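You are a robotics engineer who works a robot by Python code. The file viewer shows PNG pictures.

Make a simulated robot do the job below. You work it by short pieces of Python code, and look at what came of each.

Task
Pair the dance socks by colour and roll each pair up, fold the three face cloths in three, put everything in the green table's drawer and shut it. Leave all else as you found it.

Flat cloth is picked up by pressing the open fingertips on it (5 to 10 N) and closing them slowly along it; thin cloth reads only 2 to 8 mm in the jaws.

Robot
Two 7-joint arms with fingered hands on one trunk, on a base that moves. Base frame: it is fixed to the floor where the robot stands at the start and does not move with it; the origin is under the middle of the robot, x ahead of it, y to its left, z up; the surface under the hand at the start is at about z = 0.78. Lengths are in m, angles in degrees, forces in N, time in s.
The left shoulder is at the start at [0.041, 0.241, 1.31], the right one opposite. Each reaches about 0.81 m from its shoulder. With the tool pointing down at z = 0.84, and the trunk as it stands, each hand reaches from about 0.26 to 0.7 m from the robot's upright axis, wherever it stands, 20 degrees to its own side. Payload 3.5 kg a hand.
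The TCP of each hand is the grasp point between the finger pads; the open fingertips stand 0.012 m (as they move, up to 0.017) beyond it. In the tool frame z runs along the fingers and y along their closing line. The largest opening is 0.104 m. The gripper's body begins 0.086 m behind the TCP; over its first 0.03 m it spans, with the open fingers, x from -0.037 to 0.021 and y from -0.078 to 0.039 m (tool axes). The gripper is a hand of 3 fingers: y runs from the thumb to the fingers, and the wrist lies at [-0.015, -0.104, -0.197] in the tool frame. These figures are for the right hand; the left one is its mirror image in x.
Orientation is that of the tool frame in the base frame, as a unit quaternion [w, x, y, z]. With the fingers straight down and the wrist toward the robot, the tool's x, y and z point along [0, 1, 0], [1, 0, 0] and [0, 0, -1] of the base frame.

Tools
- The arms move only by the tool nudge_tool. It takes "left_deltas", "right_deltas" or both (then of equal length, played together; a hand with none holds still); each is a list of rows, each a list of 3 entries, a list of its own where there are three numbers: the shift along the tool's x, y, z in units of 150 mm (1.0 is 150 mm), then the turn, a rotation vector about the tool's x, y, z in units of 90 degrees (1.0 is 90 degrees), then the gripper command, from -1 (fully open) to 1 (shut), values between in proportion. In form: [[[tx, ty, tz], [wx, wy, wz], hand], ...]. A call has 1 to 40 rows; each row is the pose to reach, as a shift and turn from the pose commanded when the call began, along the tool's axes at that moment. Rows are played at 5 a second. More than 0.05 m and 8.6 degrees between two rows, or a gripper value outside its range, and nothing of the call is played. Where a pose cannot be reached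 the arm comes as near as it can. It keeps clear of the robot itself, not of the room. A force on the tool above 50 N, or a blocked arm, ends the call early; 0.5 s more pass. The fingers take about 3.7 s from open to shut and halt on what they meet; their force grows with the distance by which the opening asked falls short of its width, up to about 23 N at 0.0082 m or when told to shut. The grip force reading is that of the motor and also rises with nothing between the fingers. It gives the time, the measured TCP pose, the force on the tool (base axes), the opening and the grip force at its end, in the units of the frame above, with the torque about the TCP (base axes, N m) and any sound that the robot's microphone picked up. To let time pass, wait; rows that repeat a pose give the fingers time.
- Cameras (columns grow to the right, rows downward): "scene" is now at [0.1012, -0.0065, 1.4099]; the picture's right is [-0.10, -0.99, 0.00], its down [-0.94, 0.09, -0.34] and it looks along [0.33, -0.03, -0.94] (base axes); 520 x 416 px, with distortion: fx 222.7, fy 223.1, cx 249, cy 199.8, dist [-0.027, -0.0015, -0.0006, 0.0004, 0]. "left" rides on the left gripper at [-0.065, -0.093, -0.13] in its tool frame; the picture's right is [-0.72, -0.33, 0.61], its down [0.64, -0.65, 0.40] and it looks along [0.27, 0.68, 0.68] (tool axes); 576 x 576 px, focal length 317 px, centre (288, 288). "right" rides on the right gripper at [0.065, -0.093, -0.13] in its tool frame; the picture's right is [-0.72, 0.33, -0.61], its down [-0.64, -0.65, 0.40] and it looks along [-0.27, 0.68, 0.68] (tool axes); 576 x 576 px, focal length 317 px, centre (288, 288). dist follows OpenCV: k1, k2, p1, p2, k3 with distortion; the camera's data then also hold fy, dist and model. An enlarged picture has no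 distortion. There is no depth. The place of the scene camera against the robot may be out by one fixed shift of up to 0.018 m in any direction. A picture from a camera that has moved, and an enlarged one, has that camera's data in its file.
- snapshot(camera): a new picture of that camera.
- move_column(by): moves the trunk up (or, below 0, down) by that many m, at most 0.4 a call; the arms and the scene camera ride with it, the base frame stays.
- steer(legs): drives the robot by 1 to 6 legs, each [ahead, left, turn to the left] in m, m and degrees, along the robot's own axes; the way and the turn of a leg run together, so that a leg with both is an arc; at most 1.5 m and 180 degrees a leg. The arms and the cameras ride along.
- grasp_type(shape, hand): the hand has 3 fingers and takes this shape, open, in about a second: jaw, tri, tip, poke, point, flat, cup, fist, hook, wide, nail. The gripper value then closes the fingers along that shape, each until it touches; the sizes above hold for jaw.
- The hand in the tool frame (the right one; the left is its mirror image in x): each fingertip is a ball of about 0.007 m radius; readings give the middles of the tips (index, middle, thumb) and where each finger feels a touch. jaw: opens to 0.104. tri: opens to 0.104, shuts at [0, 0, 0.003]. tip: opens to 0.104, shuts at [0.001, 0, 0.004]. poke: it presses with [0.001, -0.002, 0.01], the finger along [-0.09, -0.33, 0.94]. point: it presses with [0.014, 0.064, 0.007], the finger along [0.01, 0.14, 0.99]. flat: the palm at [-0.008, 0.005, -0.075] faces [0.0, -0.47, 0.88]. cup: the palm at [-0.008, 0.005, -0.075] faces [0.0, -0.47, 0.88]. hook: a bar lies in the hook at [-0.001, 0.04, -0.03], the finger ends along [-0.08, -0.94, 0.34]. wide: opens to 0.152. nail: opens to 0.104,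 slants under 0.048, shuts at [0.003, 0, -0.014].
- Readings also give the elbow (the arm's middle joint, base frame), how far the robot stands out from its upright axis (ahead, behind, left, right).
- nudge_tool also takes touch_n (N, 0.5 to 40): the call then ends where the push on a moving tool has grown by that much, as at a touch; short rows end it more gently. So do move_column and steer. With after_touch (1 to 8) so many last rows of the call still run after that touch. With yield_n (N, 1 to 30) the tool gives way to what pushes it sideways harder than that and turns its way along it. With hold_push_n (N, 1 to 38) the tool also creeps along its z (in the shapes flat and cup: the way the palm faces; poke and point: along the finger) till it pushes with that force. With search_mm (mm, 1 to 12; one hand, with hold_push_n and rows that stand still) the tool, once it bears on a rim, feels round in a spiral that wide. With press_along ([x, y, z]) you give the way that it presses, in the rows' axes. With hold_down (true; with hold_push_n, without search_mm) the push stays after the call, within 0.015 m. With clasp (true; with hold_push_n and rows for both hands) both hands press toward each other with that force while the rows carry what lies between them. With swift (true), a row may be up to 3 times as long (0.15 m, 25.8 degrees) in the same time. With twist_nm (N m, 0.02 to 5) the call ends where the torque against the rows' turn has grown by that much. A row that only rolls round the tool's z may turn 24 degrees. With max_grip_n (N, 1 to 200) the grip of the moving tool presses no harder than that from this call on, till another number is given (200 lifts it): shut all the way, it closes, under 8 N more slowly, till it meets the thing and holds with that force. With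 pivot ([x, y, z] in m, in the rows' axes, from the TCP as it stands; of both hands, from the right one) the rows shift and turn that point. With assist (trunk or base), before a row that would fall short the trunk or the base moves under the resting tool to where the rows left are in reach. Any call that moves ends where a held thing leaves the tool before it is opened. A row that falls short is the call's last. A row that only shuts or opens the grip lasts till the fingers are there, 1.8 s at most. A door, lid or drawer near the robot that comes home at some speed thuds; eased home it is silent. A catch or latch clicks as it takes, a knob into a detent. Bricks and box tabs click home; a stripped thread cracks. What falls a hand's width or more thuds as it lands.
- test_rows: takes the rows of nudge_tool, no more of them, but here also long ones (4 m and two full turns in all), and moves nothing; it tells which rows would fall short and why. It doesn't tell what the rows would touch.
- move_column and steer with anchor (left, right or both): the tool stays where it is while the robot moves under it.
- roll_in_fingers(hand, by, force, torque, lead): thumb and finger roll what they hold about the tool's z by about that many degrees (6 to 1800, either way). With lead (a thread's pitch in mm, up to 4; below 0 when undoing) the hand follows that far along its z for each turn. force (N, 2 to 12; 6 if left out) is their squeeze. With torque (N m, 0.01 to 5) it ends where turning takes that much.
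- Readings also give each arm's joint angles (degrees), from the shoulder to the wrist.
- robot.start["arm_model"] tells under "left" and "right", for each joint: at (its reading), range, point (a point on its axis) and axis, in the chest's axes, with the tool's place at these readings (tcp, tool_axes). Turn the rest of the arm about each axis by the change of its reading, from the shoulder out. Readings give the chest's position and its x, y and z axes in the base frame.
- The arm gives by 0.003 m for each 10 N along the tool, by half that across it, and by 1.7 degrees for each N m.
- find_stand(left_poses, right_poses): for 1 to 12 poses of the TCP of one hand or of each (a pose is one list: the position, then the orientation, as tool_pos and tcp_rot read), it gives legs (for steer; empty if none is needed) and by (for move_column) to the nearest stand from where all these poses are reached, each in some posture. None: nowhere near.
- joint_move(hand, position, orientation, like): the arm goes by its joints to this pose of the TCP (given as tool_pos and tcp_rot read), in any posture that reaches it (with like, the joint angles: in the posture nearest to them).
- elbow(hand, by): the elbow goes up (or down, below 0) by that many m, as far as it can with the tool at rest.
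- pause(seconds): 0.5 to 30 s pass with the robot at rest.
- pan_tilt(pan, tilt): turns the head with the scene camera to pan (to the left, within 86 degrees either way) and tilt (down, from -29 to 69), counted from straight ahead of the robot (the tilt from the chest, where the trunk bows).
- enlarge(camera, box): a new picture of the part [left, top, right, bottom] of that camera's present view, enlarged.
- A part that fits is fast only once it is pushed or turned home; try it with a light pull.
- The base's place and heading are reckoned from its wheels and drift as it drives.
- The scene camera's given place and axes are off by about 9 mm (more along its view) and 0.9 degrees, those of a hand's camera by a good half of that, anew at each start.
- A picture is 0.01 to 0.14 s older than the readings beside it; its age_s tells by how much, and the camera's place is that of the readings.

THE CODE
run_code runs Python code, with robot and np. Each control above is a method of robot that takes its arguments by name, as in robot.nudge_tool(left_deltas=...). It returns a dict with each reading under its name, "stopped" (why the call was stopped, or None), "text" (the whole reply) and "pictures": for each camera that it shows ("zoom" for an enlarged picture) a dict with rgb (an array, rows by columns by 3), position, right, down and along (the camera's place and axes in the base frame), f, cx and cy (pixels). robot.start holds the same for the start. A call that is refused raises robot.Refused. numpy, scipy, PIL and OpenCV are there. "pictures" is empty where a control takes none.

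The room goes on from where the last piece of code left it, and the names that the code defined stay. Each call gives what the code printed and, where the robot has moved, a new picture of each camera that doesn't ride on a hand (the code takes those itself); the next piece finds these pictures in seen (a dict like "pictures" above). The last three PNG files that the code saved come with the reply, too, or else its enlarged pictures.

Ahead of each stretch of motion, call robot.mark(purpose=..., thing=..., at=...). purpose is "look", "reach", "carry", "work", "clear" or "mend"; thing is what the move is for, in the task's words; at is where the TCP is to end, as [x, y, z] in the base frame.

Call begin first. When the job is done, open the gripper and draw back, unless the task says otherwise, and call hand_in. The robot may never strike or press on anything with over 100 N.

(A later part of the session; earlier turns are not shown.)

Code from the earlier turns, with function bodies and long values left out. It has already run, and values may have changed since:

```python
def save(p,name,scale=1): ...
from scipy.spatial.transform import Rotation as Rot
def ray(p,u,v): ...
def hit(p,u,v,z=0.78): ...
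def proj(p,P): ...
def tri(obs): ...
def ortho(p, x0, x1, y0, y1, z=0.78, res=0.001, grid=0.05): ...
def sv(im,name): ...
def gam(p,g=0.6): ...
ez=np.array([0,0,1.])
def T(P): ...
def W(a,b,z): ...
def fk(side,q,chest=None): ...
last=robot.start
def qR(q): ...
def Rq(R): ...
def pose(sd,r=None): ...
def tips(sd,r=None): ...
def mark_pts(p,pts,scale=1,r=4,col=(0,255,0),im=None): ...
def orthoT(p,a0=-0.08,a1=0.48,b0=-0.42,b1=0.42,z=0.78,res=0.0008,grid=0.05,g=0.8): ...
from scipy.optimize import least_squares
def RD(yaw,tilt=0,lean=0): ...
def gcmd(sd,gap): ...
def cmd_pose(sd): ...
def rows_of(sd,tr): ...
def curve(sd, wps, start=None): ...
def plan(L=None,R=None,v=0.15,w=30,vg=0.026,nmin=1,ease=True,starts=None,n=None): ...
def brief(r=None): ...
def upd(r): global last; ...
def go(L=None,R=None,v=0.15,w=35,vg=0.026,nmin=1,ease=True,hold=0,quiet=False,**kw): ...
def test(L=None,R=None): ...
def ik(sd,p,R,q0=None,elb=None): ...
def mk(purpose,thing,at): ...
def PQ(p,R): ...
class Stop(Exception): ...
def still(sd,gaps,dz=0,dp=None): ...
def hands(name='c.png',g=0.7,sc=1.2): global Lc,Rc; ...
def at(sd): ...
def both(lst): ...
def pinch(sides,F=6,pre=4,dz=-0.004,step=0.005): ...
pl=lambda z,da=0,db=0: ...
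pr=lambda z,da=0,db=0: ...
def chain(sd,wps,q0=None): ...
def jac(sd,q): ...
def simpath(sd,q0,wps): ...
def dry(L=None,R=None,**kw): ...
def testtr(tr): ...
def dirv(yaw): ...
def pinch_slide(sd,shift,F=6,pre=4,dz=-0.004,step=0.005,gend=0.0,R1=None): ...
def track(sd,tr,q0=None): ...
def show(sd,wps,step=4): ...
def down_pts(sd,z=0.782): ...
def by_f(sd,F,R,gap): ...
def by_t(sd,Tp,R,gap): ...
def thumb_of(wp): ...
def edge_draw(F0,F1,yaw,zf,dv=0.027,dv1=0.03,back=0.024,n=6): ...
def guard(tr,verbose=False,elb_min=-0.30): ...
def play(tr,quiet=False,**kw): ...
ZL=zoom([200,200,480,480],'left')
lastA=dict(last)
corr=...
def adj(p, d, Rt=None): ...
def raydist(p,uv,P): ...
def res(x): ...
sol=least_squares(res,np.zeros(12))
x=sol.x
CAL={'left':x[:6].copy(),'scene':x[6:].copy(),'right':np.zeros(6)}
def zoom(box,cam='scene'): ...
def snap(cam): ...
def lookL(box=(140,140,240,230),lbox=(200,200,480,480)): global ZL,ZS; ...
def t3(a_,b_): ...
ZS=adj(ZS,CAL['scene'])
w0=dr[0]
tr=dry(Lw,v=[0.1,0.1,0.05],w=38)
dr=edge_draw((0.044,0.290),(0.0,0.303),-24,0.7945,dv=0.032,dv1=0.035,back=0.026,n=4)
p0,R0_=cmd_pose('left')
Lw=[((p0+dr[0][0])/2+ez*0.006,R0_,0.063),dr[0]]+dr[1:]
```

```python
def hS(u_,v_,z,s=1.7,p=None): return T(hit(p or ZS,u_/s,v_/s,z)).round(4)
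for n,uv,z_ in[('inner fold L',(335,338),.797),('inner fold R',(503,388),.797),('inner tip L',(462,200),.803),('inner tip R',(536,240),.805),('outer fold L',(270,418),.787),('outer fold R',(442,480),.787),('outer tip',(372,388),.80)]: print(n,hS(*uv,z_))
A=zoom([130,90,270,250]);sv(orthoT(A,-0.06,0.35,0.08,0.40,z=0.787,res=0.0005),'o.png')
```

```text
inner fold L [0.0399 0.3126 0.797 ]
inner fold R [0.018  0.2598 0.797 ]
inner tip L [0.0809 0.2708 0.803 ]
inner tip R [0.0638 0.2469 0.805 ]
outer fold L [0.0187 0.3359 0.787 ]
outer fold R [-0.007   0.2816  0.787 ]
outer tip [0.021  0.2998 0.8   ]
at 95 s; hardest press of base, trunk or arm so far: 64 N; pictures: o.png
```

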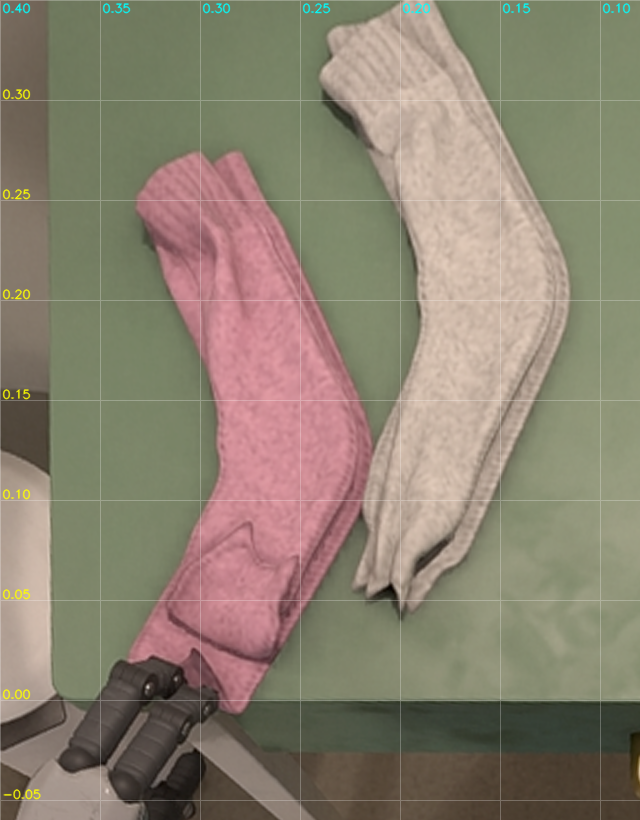

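```python
mk('mend','pink sock pair',W(0.02,0.29,0.78))
dr=edge_draw((0.052,0.275),(0.001,0.297),-24,0.7935,dv=0.042,dv1=0.045,back=0.034,n=4)
for w_ in dr: print(T(w_[0]).round(3),round(w_[2],3),T(thumb_of(w_)).round(3))
def lifted(w_,dz): return (w_[0]+ez*dz,w_[1],w_[2])
tr=dry([lifted(dr[3],0.012),lifted(dr[1],0.02),lifted(dr[0],0.016),lifted(dr[0],0.004)],v=0.05,w=25,vg=0.028);testtr(tr);play(tr)
r=go(L=[lifted(dr[0],-0.006)],v=0.012,ease=False,touch_n=4)
print([T(x).round(4) for x in tips('left')])
lookL((140,160,230,245))
```

```text
[0.008 0.293 0.776] 0.087 [-0.034  0.311  0.752]
[0.001 0.295 0.776] 0.075 [-0.034  0.311  0.752]
[-0.006  0.298  0.775] 0.063 [-0.034  0.311  0.751]
[-0.012  0.301  0.774] 0.052 [-0.034  0.311  0.75 ]
[-0.019  0.304  0.774] 0.043 [-0.035  0.311  0.749]
left n 13 elbow b 0.58..0.59 zmin 1.03 wrist amax -0.15 bmin 0.38 zmin 0.83 cam zmin 0.793 err 0.000 qmin [ -20   47  -56   98 -120  -51   82] qmax [-12  51 -44 122 -52 -30 144]
every row is in reach
t 98.1 stopped: None
  l T [0.0073 0.2933 0.7802] yaw -24 zt [ 0.38 -0.16 -0.91] F [0.6, 1.1, -0.1] gap 0.0861 gf 0.1 elb [-0.29  0.58  1.04] q [-14, 48, -46, 119, -53, -31, 82]
  r T [ 0.1592 -0.0402  0.8753] yaw 20 zt [ 0.    0.01 -1.  ] F [-0.2, -0.1, -0.6] gap 0.0351 gf 0.2 elb [-0.14 -0.27  1.01] q [22, 35, -34, 118, 25, -73, 25]
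   > left joints allow a turn about the tool's z of: [90.0, -90.0]
   > hardest press of base, trunk or arm so far: 64 N
   > stops so far: 1
t 99.8 stopped: stopped in row 5 (left hand): the force on the tool changed by as much as was asked; the commanded pose now lies on the row's line, as far along as the tool got
  l T [0.0084 0.2925 0.774 ] yaw -24 zt [ 0.38 -0.17 -0.91] F [0.8, 1.7, 2.6] gap 0.0865 gf 0.0 elb [-0.29  0.58  1.04] q [-14, 48, -46, 117, -54, -29, 82]
  r T [ 0.1591 -0.0402  0.8753] yaw 20 zt [ 0.    0.01 -1.  ] F [-0.2, 0.0, -0.7] gap 0.0351 gf 0.0 elb [-0.14 -0.27  1.01] q [22, 35, -34, 118, 25, -73, 25]
   > left joints allow a turn about the tool's z of: [100.0, -100.0]
   > hardest press of base, trunk or arm so far: 64 N
   > stops so far: 1
   > stopped in row 5 (left hand): the force on the tool changed by as much as was asked; the commanded pose now lies on the row's line, as far along as the tool got
[array([0.0498, 0.268 , 0.7917]), array([0.057 , 0.2832, 0.7916]), array([-0.0334,  0.311 ,  0.7502])]
at 100 s; hardest press of base, trunk or arm so far: 64 N; pictures: scene, c.png, a.png
```

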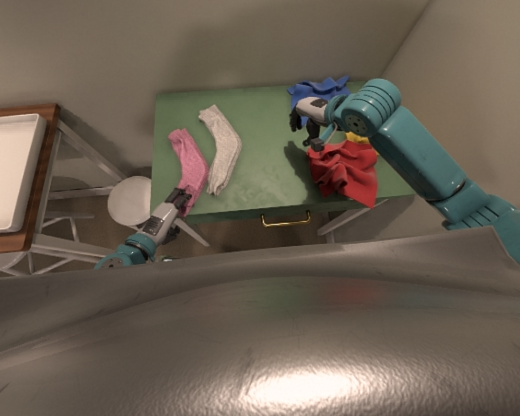

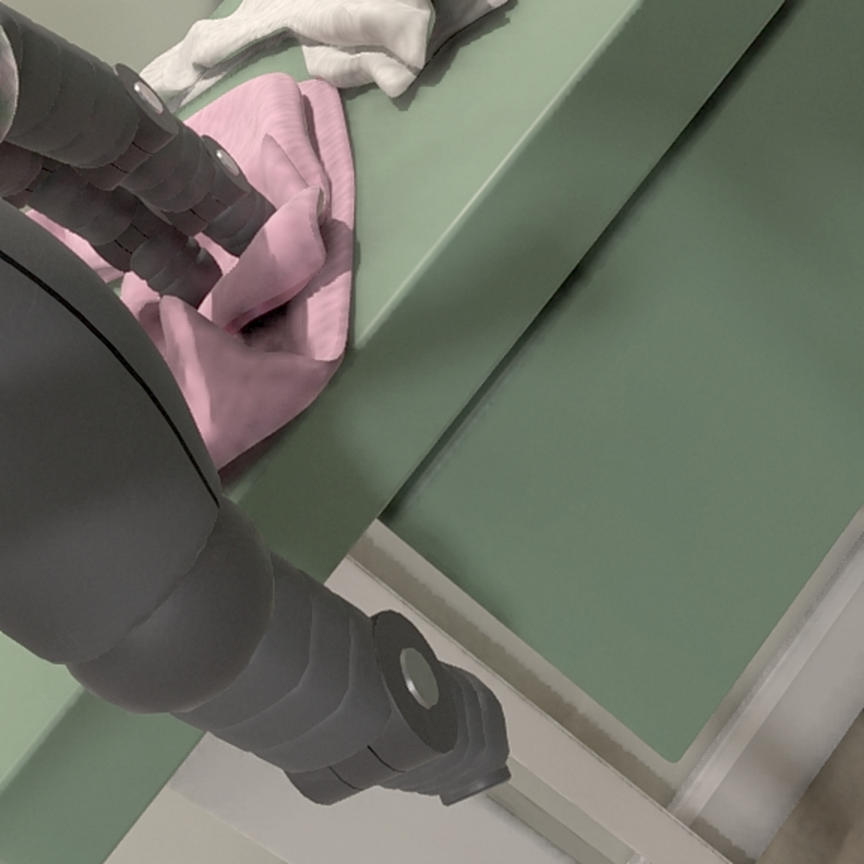

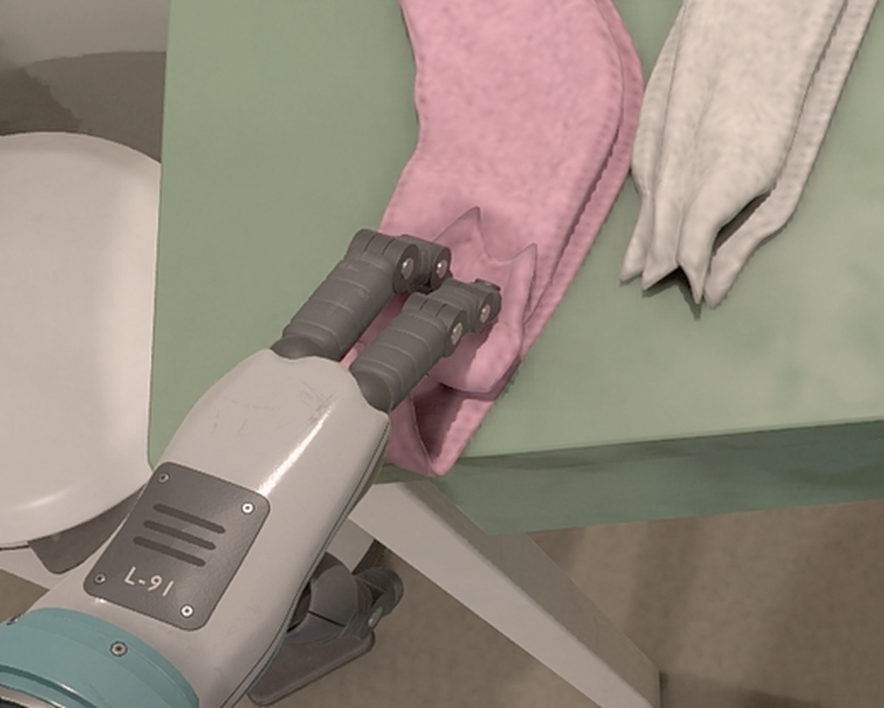

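```python
dr=edge_draw((0.053,0.2755),(0.001,0.297),-24,0.7903,dv=0.042,dv1=0.043,back=0.034,n=4)
mk('work','pink sock pair',dr[-1][0])
go(L=dr[:3],v=0.04,w=20,vg=0.02)
print([T(x).round(4) for x in tips('left')])
lookL((140,160,230,245))
```

```text
t 101.9 stopped: None
  l T [-0.0059  0.2983  0.774 ] yaw -24 zt [ 0.5  -0.22 -0.84] F [1.4, 1.3, 2.1] gap 0.0598 gf 0.1 elb [-0.33  0.57  1.04] q [-24, 44, -39, 112, -92, -25, 113]
  r T [ 0.1592 -0.0403  0.8753] yaw 20 zt [ 0.    0.01 -1.  ] F [-0.2, 0.1, -0.6] gap 0.0351 gf 0.2 elb [-0.14 -0.27  1.01] q [22, 35, -34, 118, 25, -73, 25]
   > left joints allow a turn about the tool's z of: [270.0, -100.0]
   > hardest press of base, trunk or arm so far: 64 N
   > stops so far: 1
[array([0.0227, 0.2787, 0.7912]), array([0.0293, 0.2945, 0.7927]), array([-0.0302,  0.309 ,  0.7535])]
at 102 s; hardest press of base, trunk or arm so far: 64 N; pictures: scene, c.png, a.png
```

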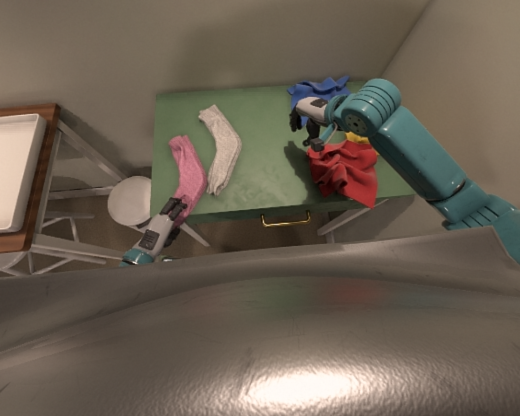

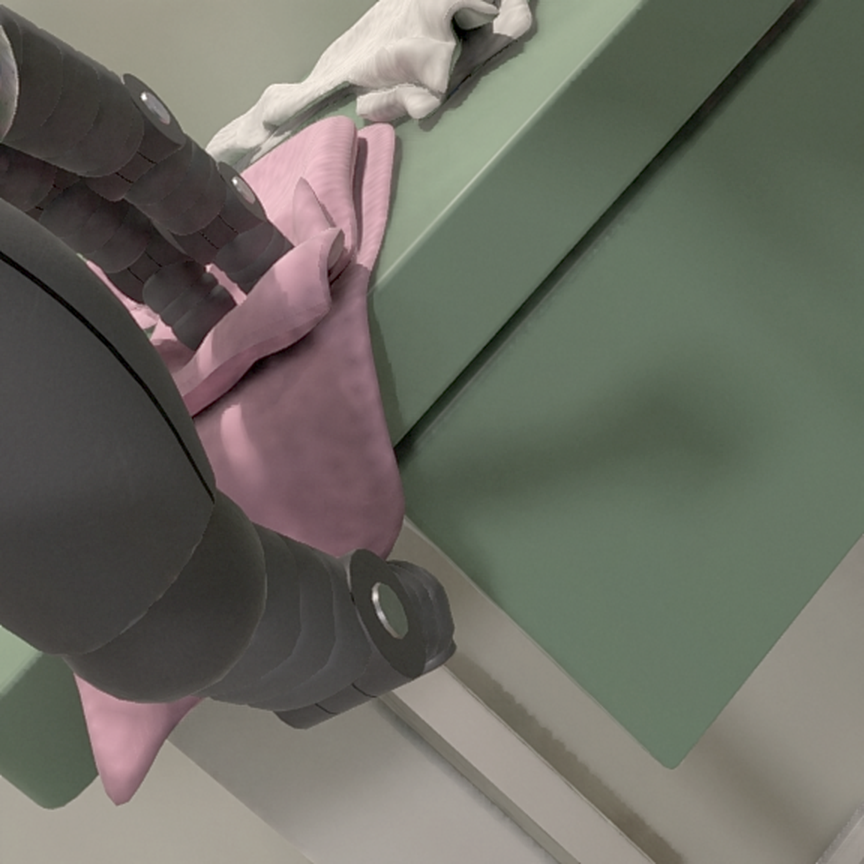

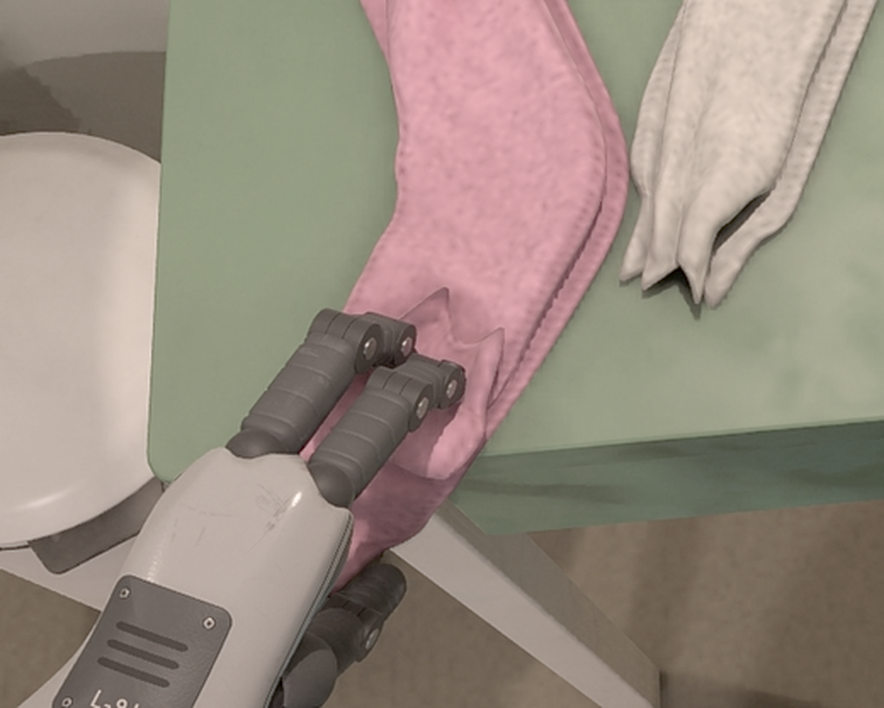

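```python
t3((403,512),(420,527));t3((340,235),(450,478));t3((303,180),(500,328));t3((372,285),(470,462))
o,d=ray(ZL,120/1.5,803/1.5)
for t_ in(0.12,0.14,0.16,0.18): print(T(o+d*t_).round(3))
print(T(o))
save(gam(zoom((150,195,195,240)),0.55),'a.png',1.7)
save(gam(snap('left'),0.6),'c.png',1.5)
```

```text
[-0.0123  0.2978  0.7521] [0.0006 0.0006]
[-0.0098  0.2741  0.7941] [0.0031 0.0031]
[0.0379 0.2595 0.7965] [0.0012 0.0012]
[-7.000e-04  2.729e-01  7.807e-01] [0.0016 0.0016]
[-0.065  0.343  0.78 ]
[-0.048  0.35   0.772]
[-0.031  0.356  0.764]
[-0.014  0.362  0.756]
[-0.16759231  0.30548166  0.8299189 ]
at 102 s; hardest press of base, trunk or arm so far: 64 N; pictures: a.png, c.png
```

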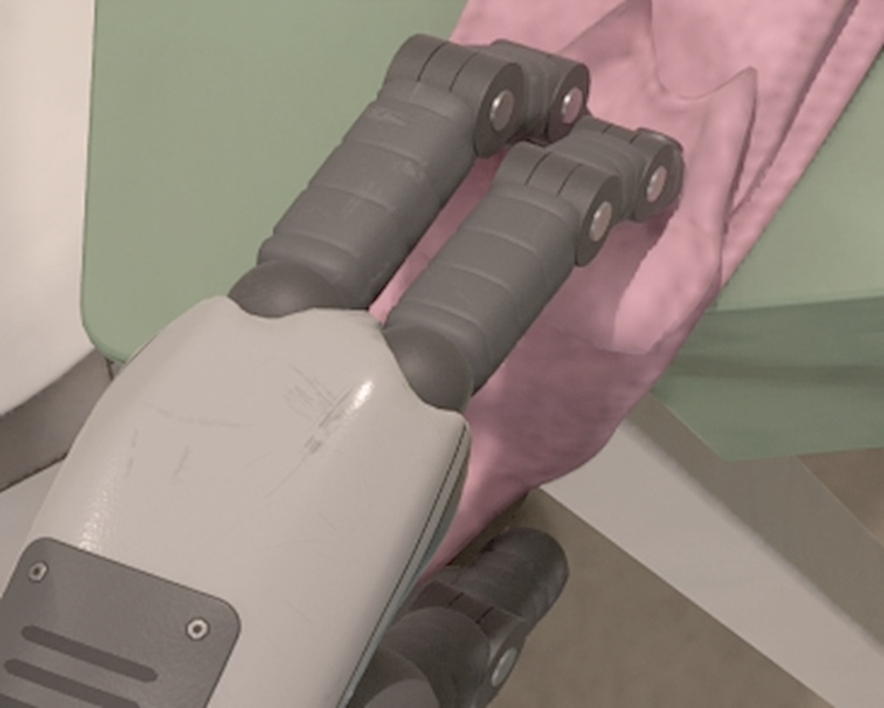

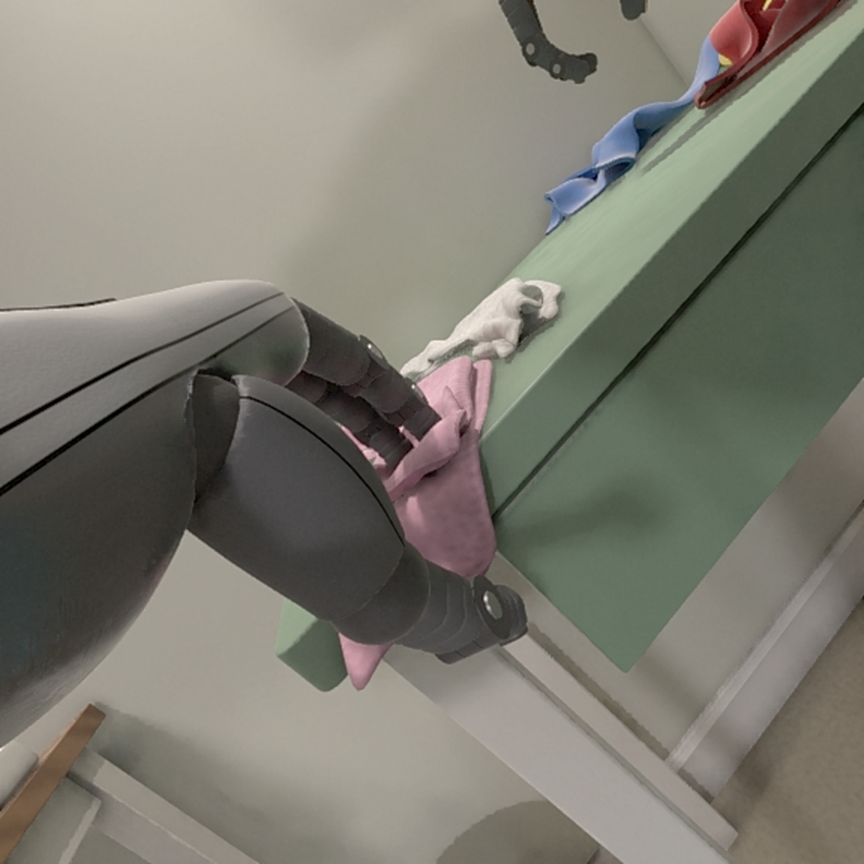

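```python
mk('mend','pink sock pair',W(-0.025,0.333,0.757))
R_=RD(-24,52)
w1=by_f('left',W(0.02,0.29,0.812),RD(-24,42),0.078)
w2=by_t('left',W(-0.05,0.335,0.733),R_,0.065)
tr=dry([w1,w2],v=0.06,w=25);testtr(tr);play(tr)
print([T(x).round(4) for x in tips('left')])
lookL((140,175,210,245))
```

```text
left n 7 elbow b 0.57..0.58 zmin 1.03 wrist amax -0.18 bmin 0.39 zmin 0.81 cam zmin 0.773 err 0.000 qmin [ -24   44  -54   91 -128  -56  117] qmax [-17  47 -40 112 -96 -26 152]
every row is in reach
t 104.0 stopped: None
  l T [-0.0291  0.3261  0.7664] yaw -24 zt [ 0.72 -0.32 -0.62] F [1.8, 1.3, -0.7] gap 0.0632 gf 0.1 elb [-0.31  0.57  1.03] q [-17, 46, -54, 91, -128, -56, 152]
  r T [ 0.1592 -0.0402  0.8753] yaw 20 zt [ 0.    0.01 -1.  ] F [0.1, 0.1, -0.8] gap 0.0351 gf 0.1 elb [-0.14 -0.27  1.01] q [22, 35, -34, 118, 25, -73, 25]
   > left joints allow a turn about the tool's z of: [160.0, -220.0]
   > hardest press of base, trunk or arm so far: 64 N
   > stops so far: 1
[array([-0.007 ,  0.3095,  0.7943]), array([0.0008, 0.3251, 0.7949]), array([-0.0494,  0.3353,  0.734 ])]
at 104 s; hardest press of base, trunk or arm so far: 64 N; pictures: scene, c.png, a.png
```

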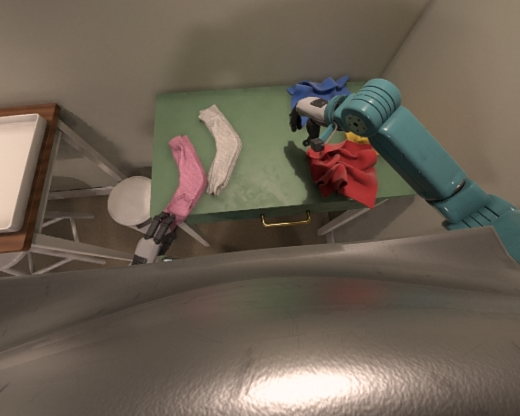

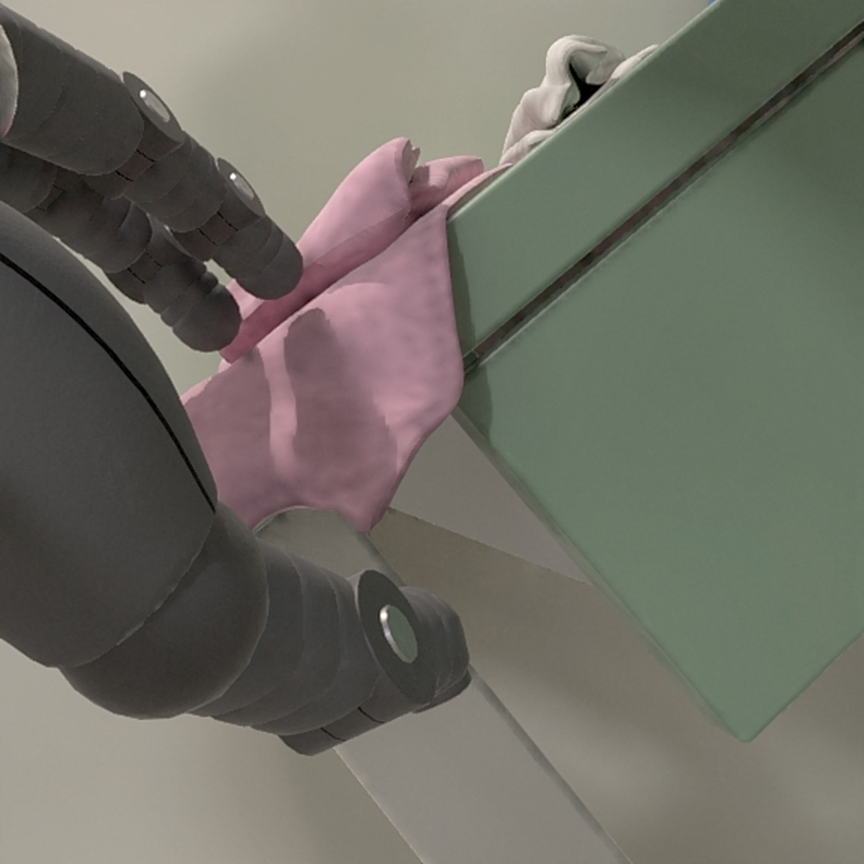

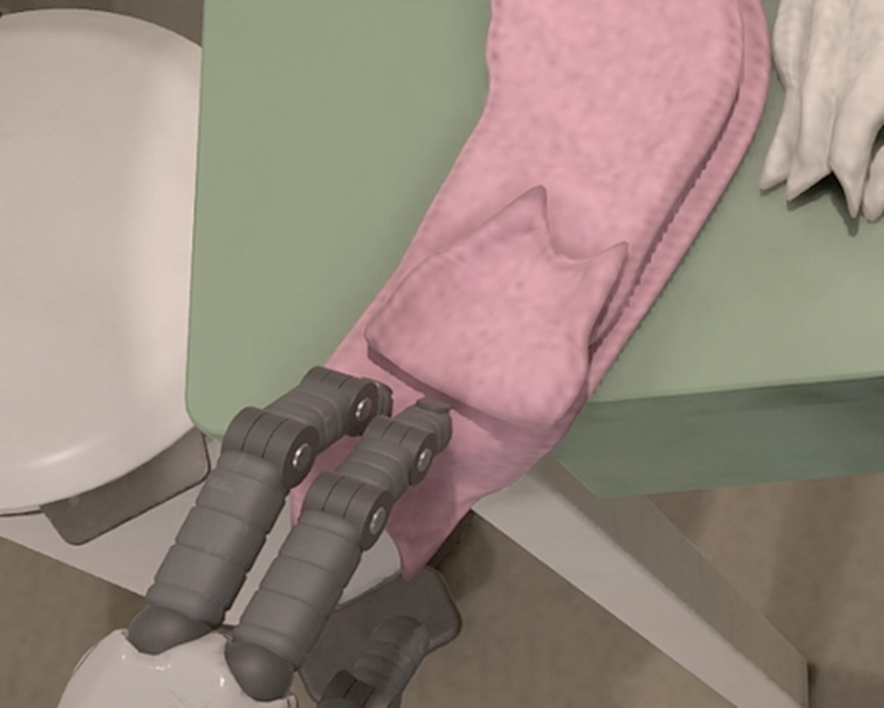

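```python
t3((367,531),(408,578));t3((463,385),(548,452));t3((402,140),(555,428));t3((222,362),(368,345))
for uv in[(305,507),(255,530),(250,400)]:
    o,d=ray(ZL,uv[0]/1.5,uv[1]/1.5);print([T(o+d*t_).round(3) for t_ in(0.14,0.15,0.16,0.17)])
print([hS(297,525,z_) for z_ in(0.77,0.76,0.75)])
```

```text
[-0.0327  0.329   0.7462] [0.0002 0.0002]
[-0.0017  0.292   0.7506] [0.0018 0.0018]
[-0.0101  0.2742  0.7975] [0.0014 0.0014]
[0.0209 0.3275 0.787 ] [0.0004 0.0004]
[array([-0.06 ,  0.335,  0.758]), array([-0.05 ,  0.335,  0.757]), array([-0.04 ,  0.334,  0.756]), array([-0.03 ,  0.334,  0.755])]
[array([-0.06 ,  0.342,  0.76 ]), array([-0.05 ,  0.342,  0.759]), array([-0.04 ,  0.343,  0.759]), array([-0.03 ,  0.343,  0.758])]
[array([-0.06 ,  0.331,  0.775]), array([-0.05 ,  0.331,  0.775]), array([-0.04 ,  0.331,  0.775]), array([-0.03 ,  0.33 ,  0.775])]
[array([-0.0212,  0.3505,  0.77  ]), array([-0.0186,  0.3543,  0.76  ]), array([-0.0159,  0.3582,  0.75  ])]
at 104 s; hardest press of base, trunk or arm so far: 64 N; pictures: none, as the robot has not moved
```

```python
R_=RD(-24,58)
Lw=[by_t('left',W(-0.03,0.331,0.731),RD(-24,56),0.072),by_t('left',W(-0.0125,0.328,0.733),R_,0.074),by_t('left',W(-0.0115,0.327,0.752),R_,0.048),by_t('left',W(-0.0115,0.327,0.770),RD(-24,56),0.022)]
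tr=dry(Lw,v=0.04,w=25,vg=0.026);testtr(tr);play(tr)
print([T(x).round(4) for x in tips('left')])
lookL((140,175,210,245))
```

```text
left n 16 elbow b 0.56..0.57 zmin 1.01 wrist amax -0.19 bmin 0.42 zmin 0.79 cam zmin 0.763 err 0.000 qmin [ -16   42  -55   85 -131  -59  152] qmax [ -11   46  -53   92 -128  -57  156]
every row is in reach
t 108.0 stopped: None
  l T [-0.004   0.3238  0.7863] yaw -24 zt [ 0.76 -0.34 -0.56] F [2.5, 1.4, -0.8] gap 0.0214 gf 8.6 elb [-0.3   0.57  1.03] q [-15, 45, -52, 92, -130, -57, 154]
  r T [ 0.1592 -0.0402  0.8753] yaw 20 zt [ 0.    0.01 -1.  ] F [-0.1, -0.1, -0.2] gap 0.0351 gf 0.1 elb [-0.14 -0.27  1.01] q [22, 35, -34, 118, 25, -73, 25]
   > left joints allow a turn about the tool's z of: [160.0, -210.0]
   > hardest press of base, trunk or arm so far: 64 N
   > stops so far: 1
[array([0.0019, 0.3146, 0.7938]), array([0.011 , 0.3297, 0.7976]), array([-0.0096,  0.3252,  0.7751])]
at 108 s; hardest press of base, trunk or arm so far: 64 N; pictures: scene, c.png, a.png
```

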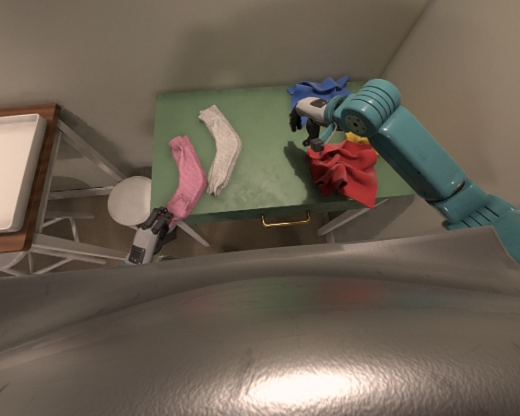

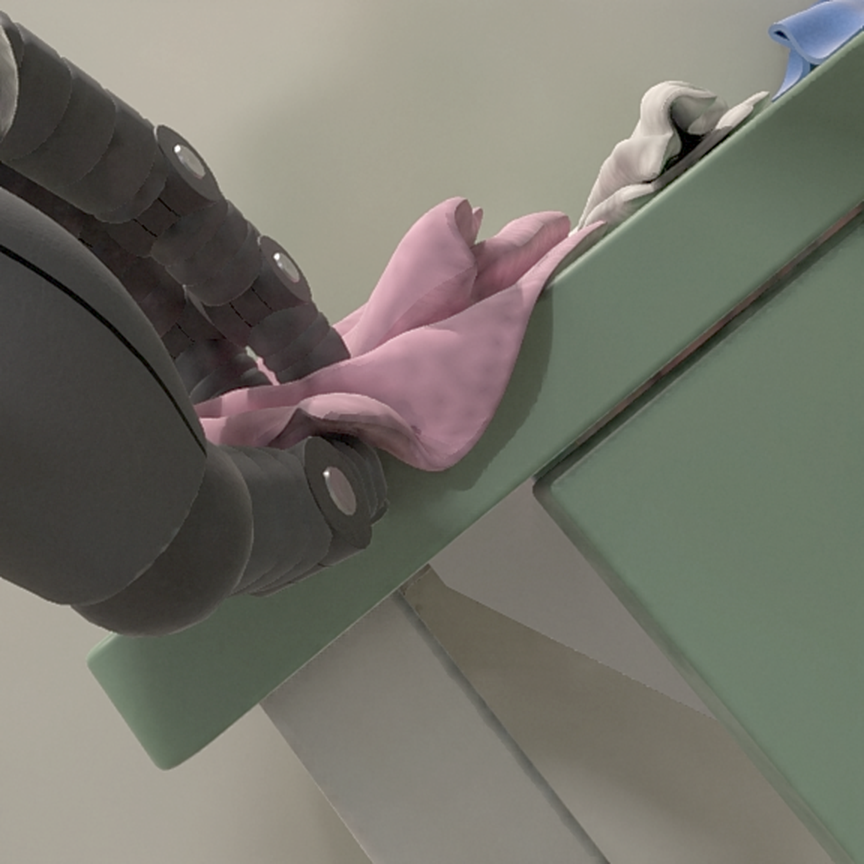

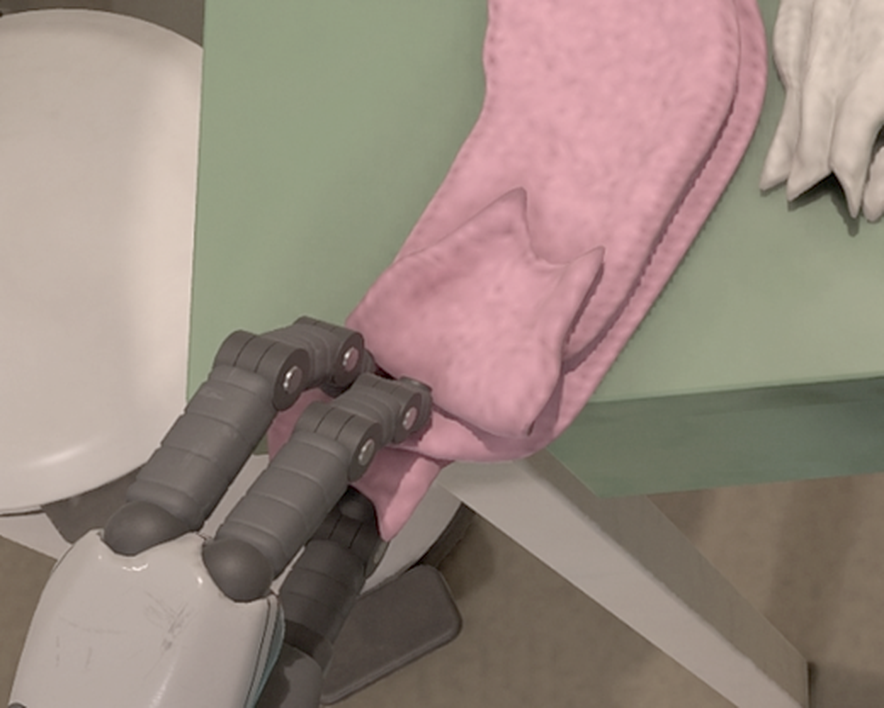

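```python
mk('work','pink sock pair',W(0.045,0.286,0.82))
R_=RD(-24,54)
w1=by_t('left',W(-0.017,0.328,0.779),R_,0.008)
w2=by_t('left',W(-0.017,0.328,0.783),R_,0.0)
go(L=[w1,w2],v=0.02,vg=0.018,hold=2)
print(last['left_fingertips'])
Lw=[(W(-0.012,0.322,0.808),RD(-24,35),0),(W(0.0,0.312,0.825),RD(-24,5),0),(W(0.022,0.298,0.83),RD(-25,-25),0),(W(0.047,0.285,0.821),RD(-26,-52),0)]
tr=dry(Lw,v=0.05,w=32);testtr(tr);play(tr)
lookL((140,150,230,235))
```

```text
t 111.1 stopped: None
  l T [-0.0141  0.3266  0.7908] yaw -24 zt [ 0.74 -0.33 -0.59] F [2.5, 1.5, -0.6] gap 0.0048 gf 23.0 elb [-0.31  0.58  1.04] q [-17, 47, -52, 96, -127, -55, 151]
  r T [ 0.1592 -0.0402  0.8753] yaw 20 zt [ 0.    0.01 -1.  ] F [-0.3, 0.0, -0.4] gap 0.0351 gf 0.0 elb [-0.14 -0.27  1.01] q [22, 35, -34, 118, 25, -73, 25]
   > left_mean force: [2.52, 1.42, -0.89]
   > right_mean force: [-0.22, -0.01, -0.13]
   > left joints allow a turn about the tool's z of: [170.0, -210.0]
   > hardest press of base, trunk or arm so far: 64 N
   > stops so far: 1
[[-0.0072, 0.0095, 0.0036], [0.0101, 0.0064, 0.0018], [-0.001, -0.0043, 0.0014]]
left n 18 elbow b 0.47..0.62 zmin 1.03 wrist amax 0.14 bmin 0.26 zmin 0.84 cam zmin 0.805 err 0.000 qmin [ -28   23  -60   90 -124 -106   28] qmax [ 44  60 -35 136  51 -27 148]
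every row is in reach
t 115.2 stopped: None
  l T [0.0475 0.2851 0.8212] yaw -26 zt [-0.71  0.35 -0.61] F [-0.6, 0.2, 3.5] gap 0.0034 gf 22.9 elb [-0.05  0.47  1.03] q [44, 23, -61, 90, 51, -106, 28]
  r T [ 0.1593 -0.0401  0.8755] yaw 20 zt [ 0.    0.01 -1.  ] F [-0.1, 0.1, 0.1] gap 0.0351 gf 0.1 elb [-0.14 -0.27  1.01] q [22, 35, -34, 118, 25, -73, 25]
   > left joints allow a turn about the tool's z of: [90.0, -110.0]
   > hardest press of base, trunk or arm so far: 64 N
   > stops so far: 1
at 115 s; hardest press of base, trunk or arm so far: 64 N; pictures: scene, c.png, a.png
```

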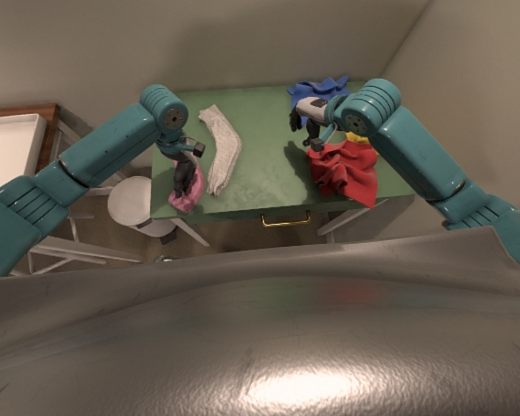

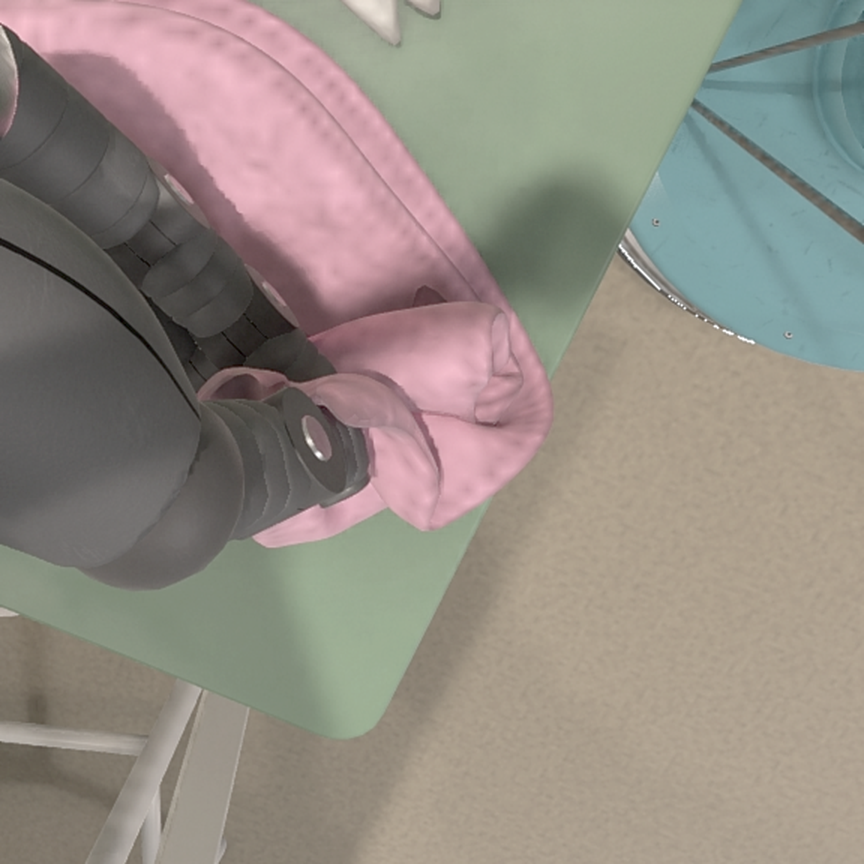

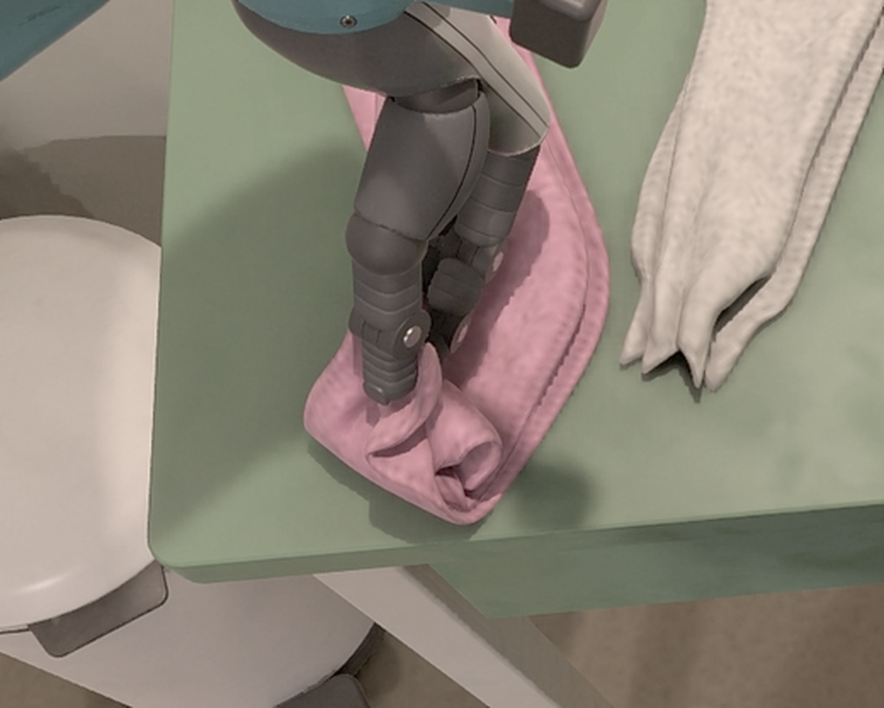

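```python
p0=pose('left')[0];uu=dirv(-26)
R_=RD(-26,-52);p1=p0+uu*0.02-ez*0.003;yv=R_[:,1]
Lw=[(p0+uu*0.006+ez*0.003,R_,0),(p1+ez*0.001,R_,0),(p1-yv*0.006+ez*0.001,R_,0.014),(p1-yv*0.006+uu*0.03+ez*0.002,RD(-26,-48),0.018),(p1+uu*0.03+ez*0.035,RD(-26,-28),0.03)]
tr=dry(Lw,v=0.05,w=32,vg=0.02);testtr(tr);play(tr)
lookL((140,150,230,235))
```

```text
left n 13 elbow b 0.45..0.50 zmin 1.04 wrist amax 0.16 bmin 0.24 zmin 1.02 cam zmin 0.973 err 0.000 qmin [  42   19  -61   82   43 -106   25] qmax [ 48  30 -57 107  51 -94  32]
every row is in reach
t 118.3 stopped: None
  l T [0.0919 0.2632 0.8543] yaw -26 zt [-0.42  0.21 -0.88] F [-0.4, -0.3, 1.6] gap 0.0307 gf 0.0 elb [-0.06  0.51  1.05] q [45, 31, -60, 108, 44, -92, 34]
  r T [ 0.1593 -0.0403  0.8752] yaw 20 zt [ 0.    0.01 -1.  ] F [0.3, 0.2, -0.1] gap 0.0351 gf 0.0 elb [-0.14 -0.27  1.01] q [22, 36, -34, 118, 25, -73, 25]
   > left joints allow a turn about the tool's z of: [120.0, -150.0]
   > hardest press of base, trunk or arm so far: 64 N
   > stops so far: 1
at 118 s; hardest press of base, trunk or arm so far: 64 N; pictures: scene, c.png, a.png
```

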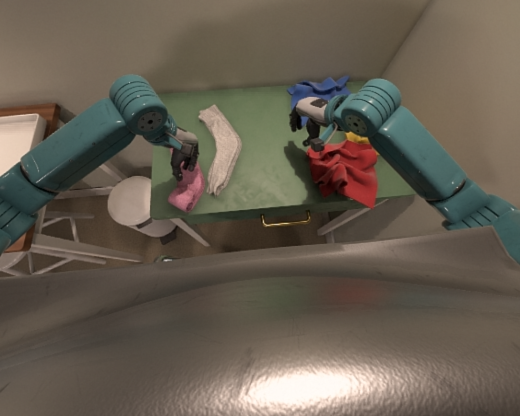

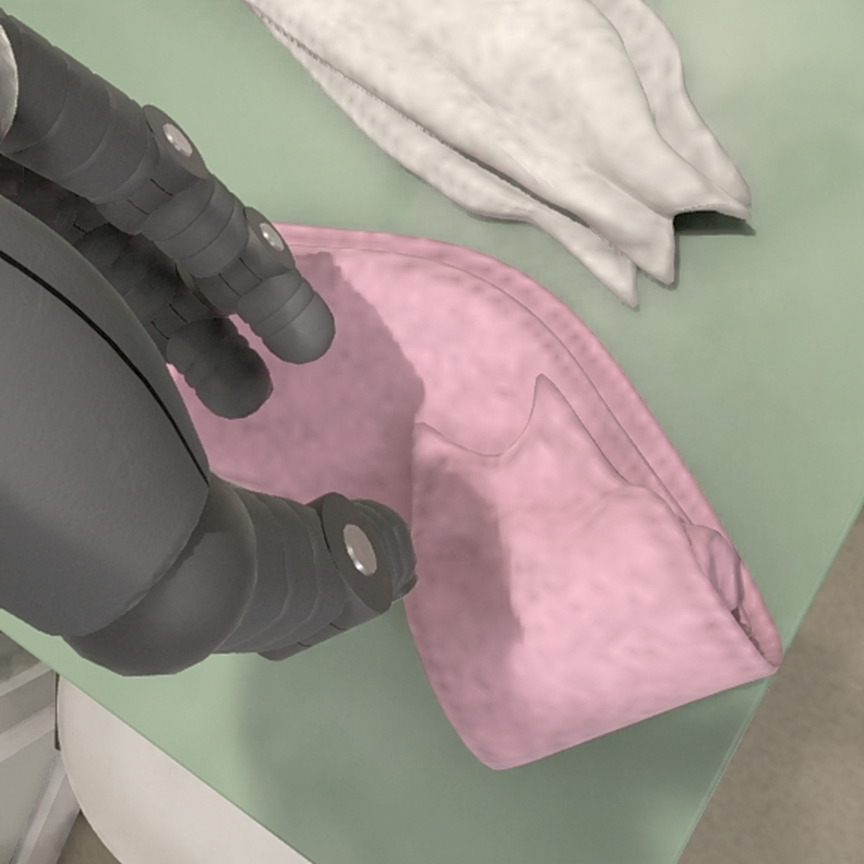

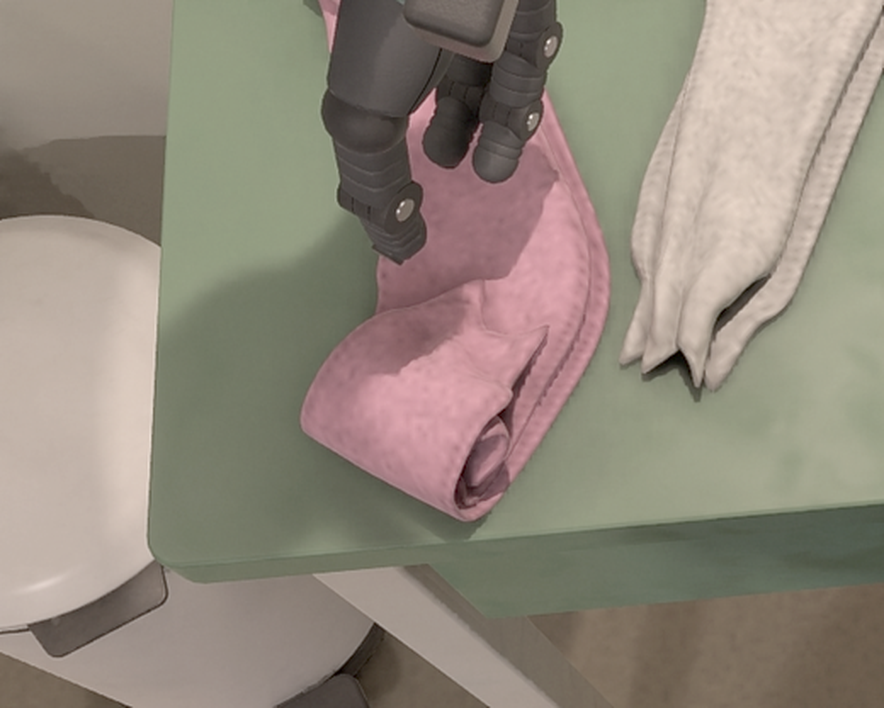

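```python
t3((540,375),(546,326));t3((422,424),(481,281));t3((778,665),(470,519));t3((492,768),(303,423));t3((640,490),(508,392))
A=zoom([130,90,270,250]);sv(orthoT(A,-0.04,0.30,0.12,0.40,z=0.787,res=0.0004),'o.png')
```

```text
[0.0635 0.2435 0.8034] [0.0006 0.0006]
[0.0818 0.2644 0.802 ] [0.0005 0.0005]
[0.0022 0.271  0.8018] [0.002 0.002]
[0.0385 0.321  0.8025] [0.0004 0.0004]
[0.0373 0.2532 0.8157] [0.0003 0.0003]
at 118 s; hardest press of base, trunk or arm so far: 64 N; pictures: o.png
```

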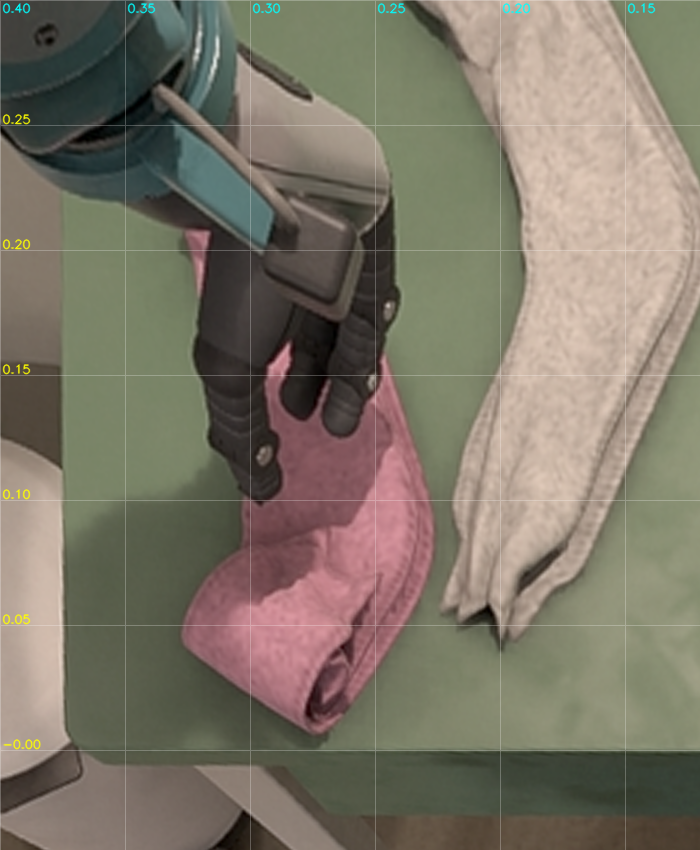

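```python
def pair_pose(sd,Tp,F,yaw):
    d=np.array(F)-np.array(Tp);h=d@dirv(yaw);R=RD(yaw,np.degrees(np.arctan2(d[2],h)));g=np.hypot(h,d[2])-0.0153
    return by_t(sd,Tp,R,g)
def along(c,yaw,s,z): return W(c[0],c[1],z)+dirv(yaw)*s
def grip_roll(rear,yaw,ztop,Lr,gap=0.016,ahead=0.0):
    # rear: (a,b) of the roll's rear side; Lr: its length along the strip
    o=pair_pose('left',along(rear,yaw,-0.016,0.7905),along(rear,yaw,Lr*0.85+0.008,ztop+0.012),yaw)
    m=pair_pose('left',along(rear,yaw,-0.002,0.790),along(rear,yaw,Lr*0.8+0.003,ztop+0.002),yaw)
    e=by_t('left',along(rear,yaw,0.008+ahead,0.7905),RD(yaw,40),gap)
    return o,m,e
o,m,e=grip_roll((0.020,0.295),-33,0.818,0.045)
for w_ in(o,m,e): print(T(w_[0]).round(3),round(w_[2],3),np.degrees(np.arcsin(w_[1][2,1])).round())
mk('reach','pink sock pair',e[0])
Lw=[(W(0.055,0.275,0.862),RD(-29,2),0.05),lifted(o,0.04),o]
tr=dry(Lw,v=[0.1,0.1,0.06],w=38);testtr(tr);play(tr)
go(L=[m,e],v=0.03,vg=0.02,hold=1,max_grip_n=8)
print([T(x).round(4) for x in tips('left')])
lookL((140,150,230,235))
```

```text
[0.032 0.287 0.813] 0.058 32.0
[0.034 0.286 0.807] 0.036 36.0
[0.036 0.285 0.803] 0.016 40.0
left n 13 elbow b 0.52..0.62 zmin 1.04 wrist amax 0.08 bmin 0.28 zmin 0.92 cam zmin 0.873 err 0.000 qmin [-21  34 -59 112 -55 -90  35] qmax [ 43  59 -30 135  42 -10  77]
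every row is in reach
t 121.4 stopped: None
  l T [0.0321 0.2879 0.8118] yaw -33 zt [ 0.45 -0.29 -0.84] F [1.4, 0.9, -0.1] gap 0.0571 gf 0.2 elb [-0.31  0.57  1.04] q [-20, 45, -32, 118, -59, -10, 83]
  r T [ 0.1596 -0.0403  0.8758] yaw 20 zt [ 0.    0.01 -1.  ] F [-0.1, 0.3, -0.7] gap 0.0351 gf 0.0 elb [-0.14 -0.27  1.01] q [22, 35, -34, 118, 25, -73, 25]
   > left joints allow a turn about the tool's z of: [270.0, -90.0]
   > hardest press of base, trunk or arm so far: 64 N
   > stops so far: 1
t 124.4 stopped: None
  l T [0.0353 0.2846 0.8029] yaw -33 zt [ 0.54 -0.35 -0.77] F [1.4, 1.2, -0.4] gap 0.0168 gf 7.5 elb [-0.38  0.47  1.  ] q [-29, 21, -9, 110, -65, 17, 72]
  r T [ 0.1592 -0.0402  0.8753] yaw 20 zt [ 0.    0.01 -1.  ] F [0.0, 0.3, -0.5] gap 0.0351 gf 0.1 elb [-0.14 -0.27  1.01] q [22, 35, -34, 118, 25, -73, 25]
   > left joints allow a turn about the tool's z of: [260.0, -70.0]
   > hardest press of base, trunk or arm so far: 64 N
   > stops so far: 1
[array([0.0413, 0.2738, 0.8072]), array([0.052 , 0.2868, 0.8101]), array([0.0285, 0.2891, 0.7953])]
at 124 s; hardest press of base, trunk or arm so far: 64 N; pictures: scene, c.png, a.png
```

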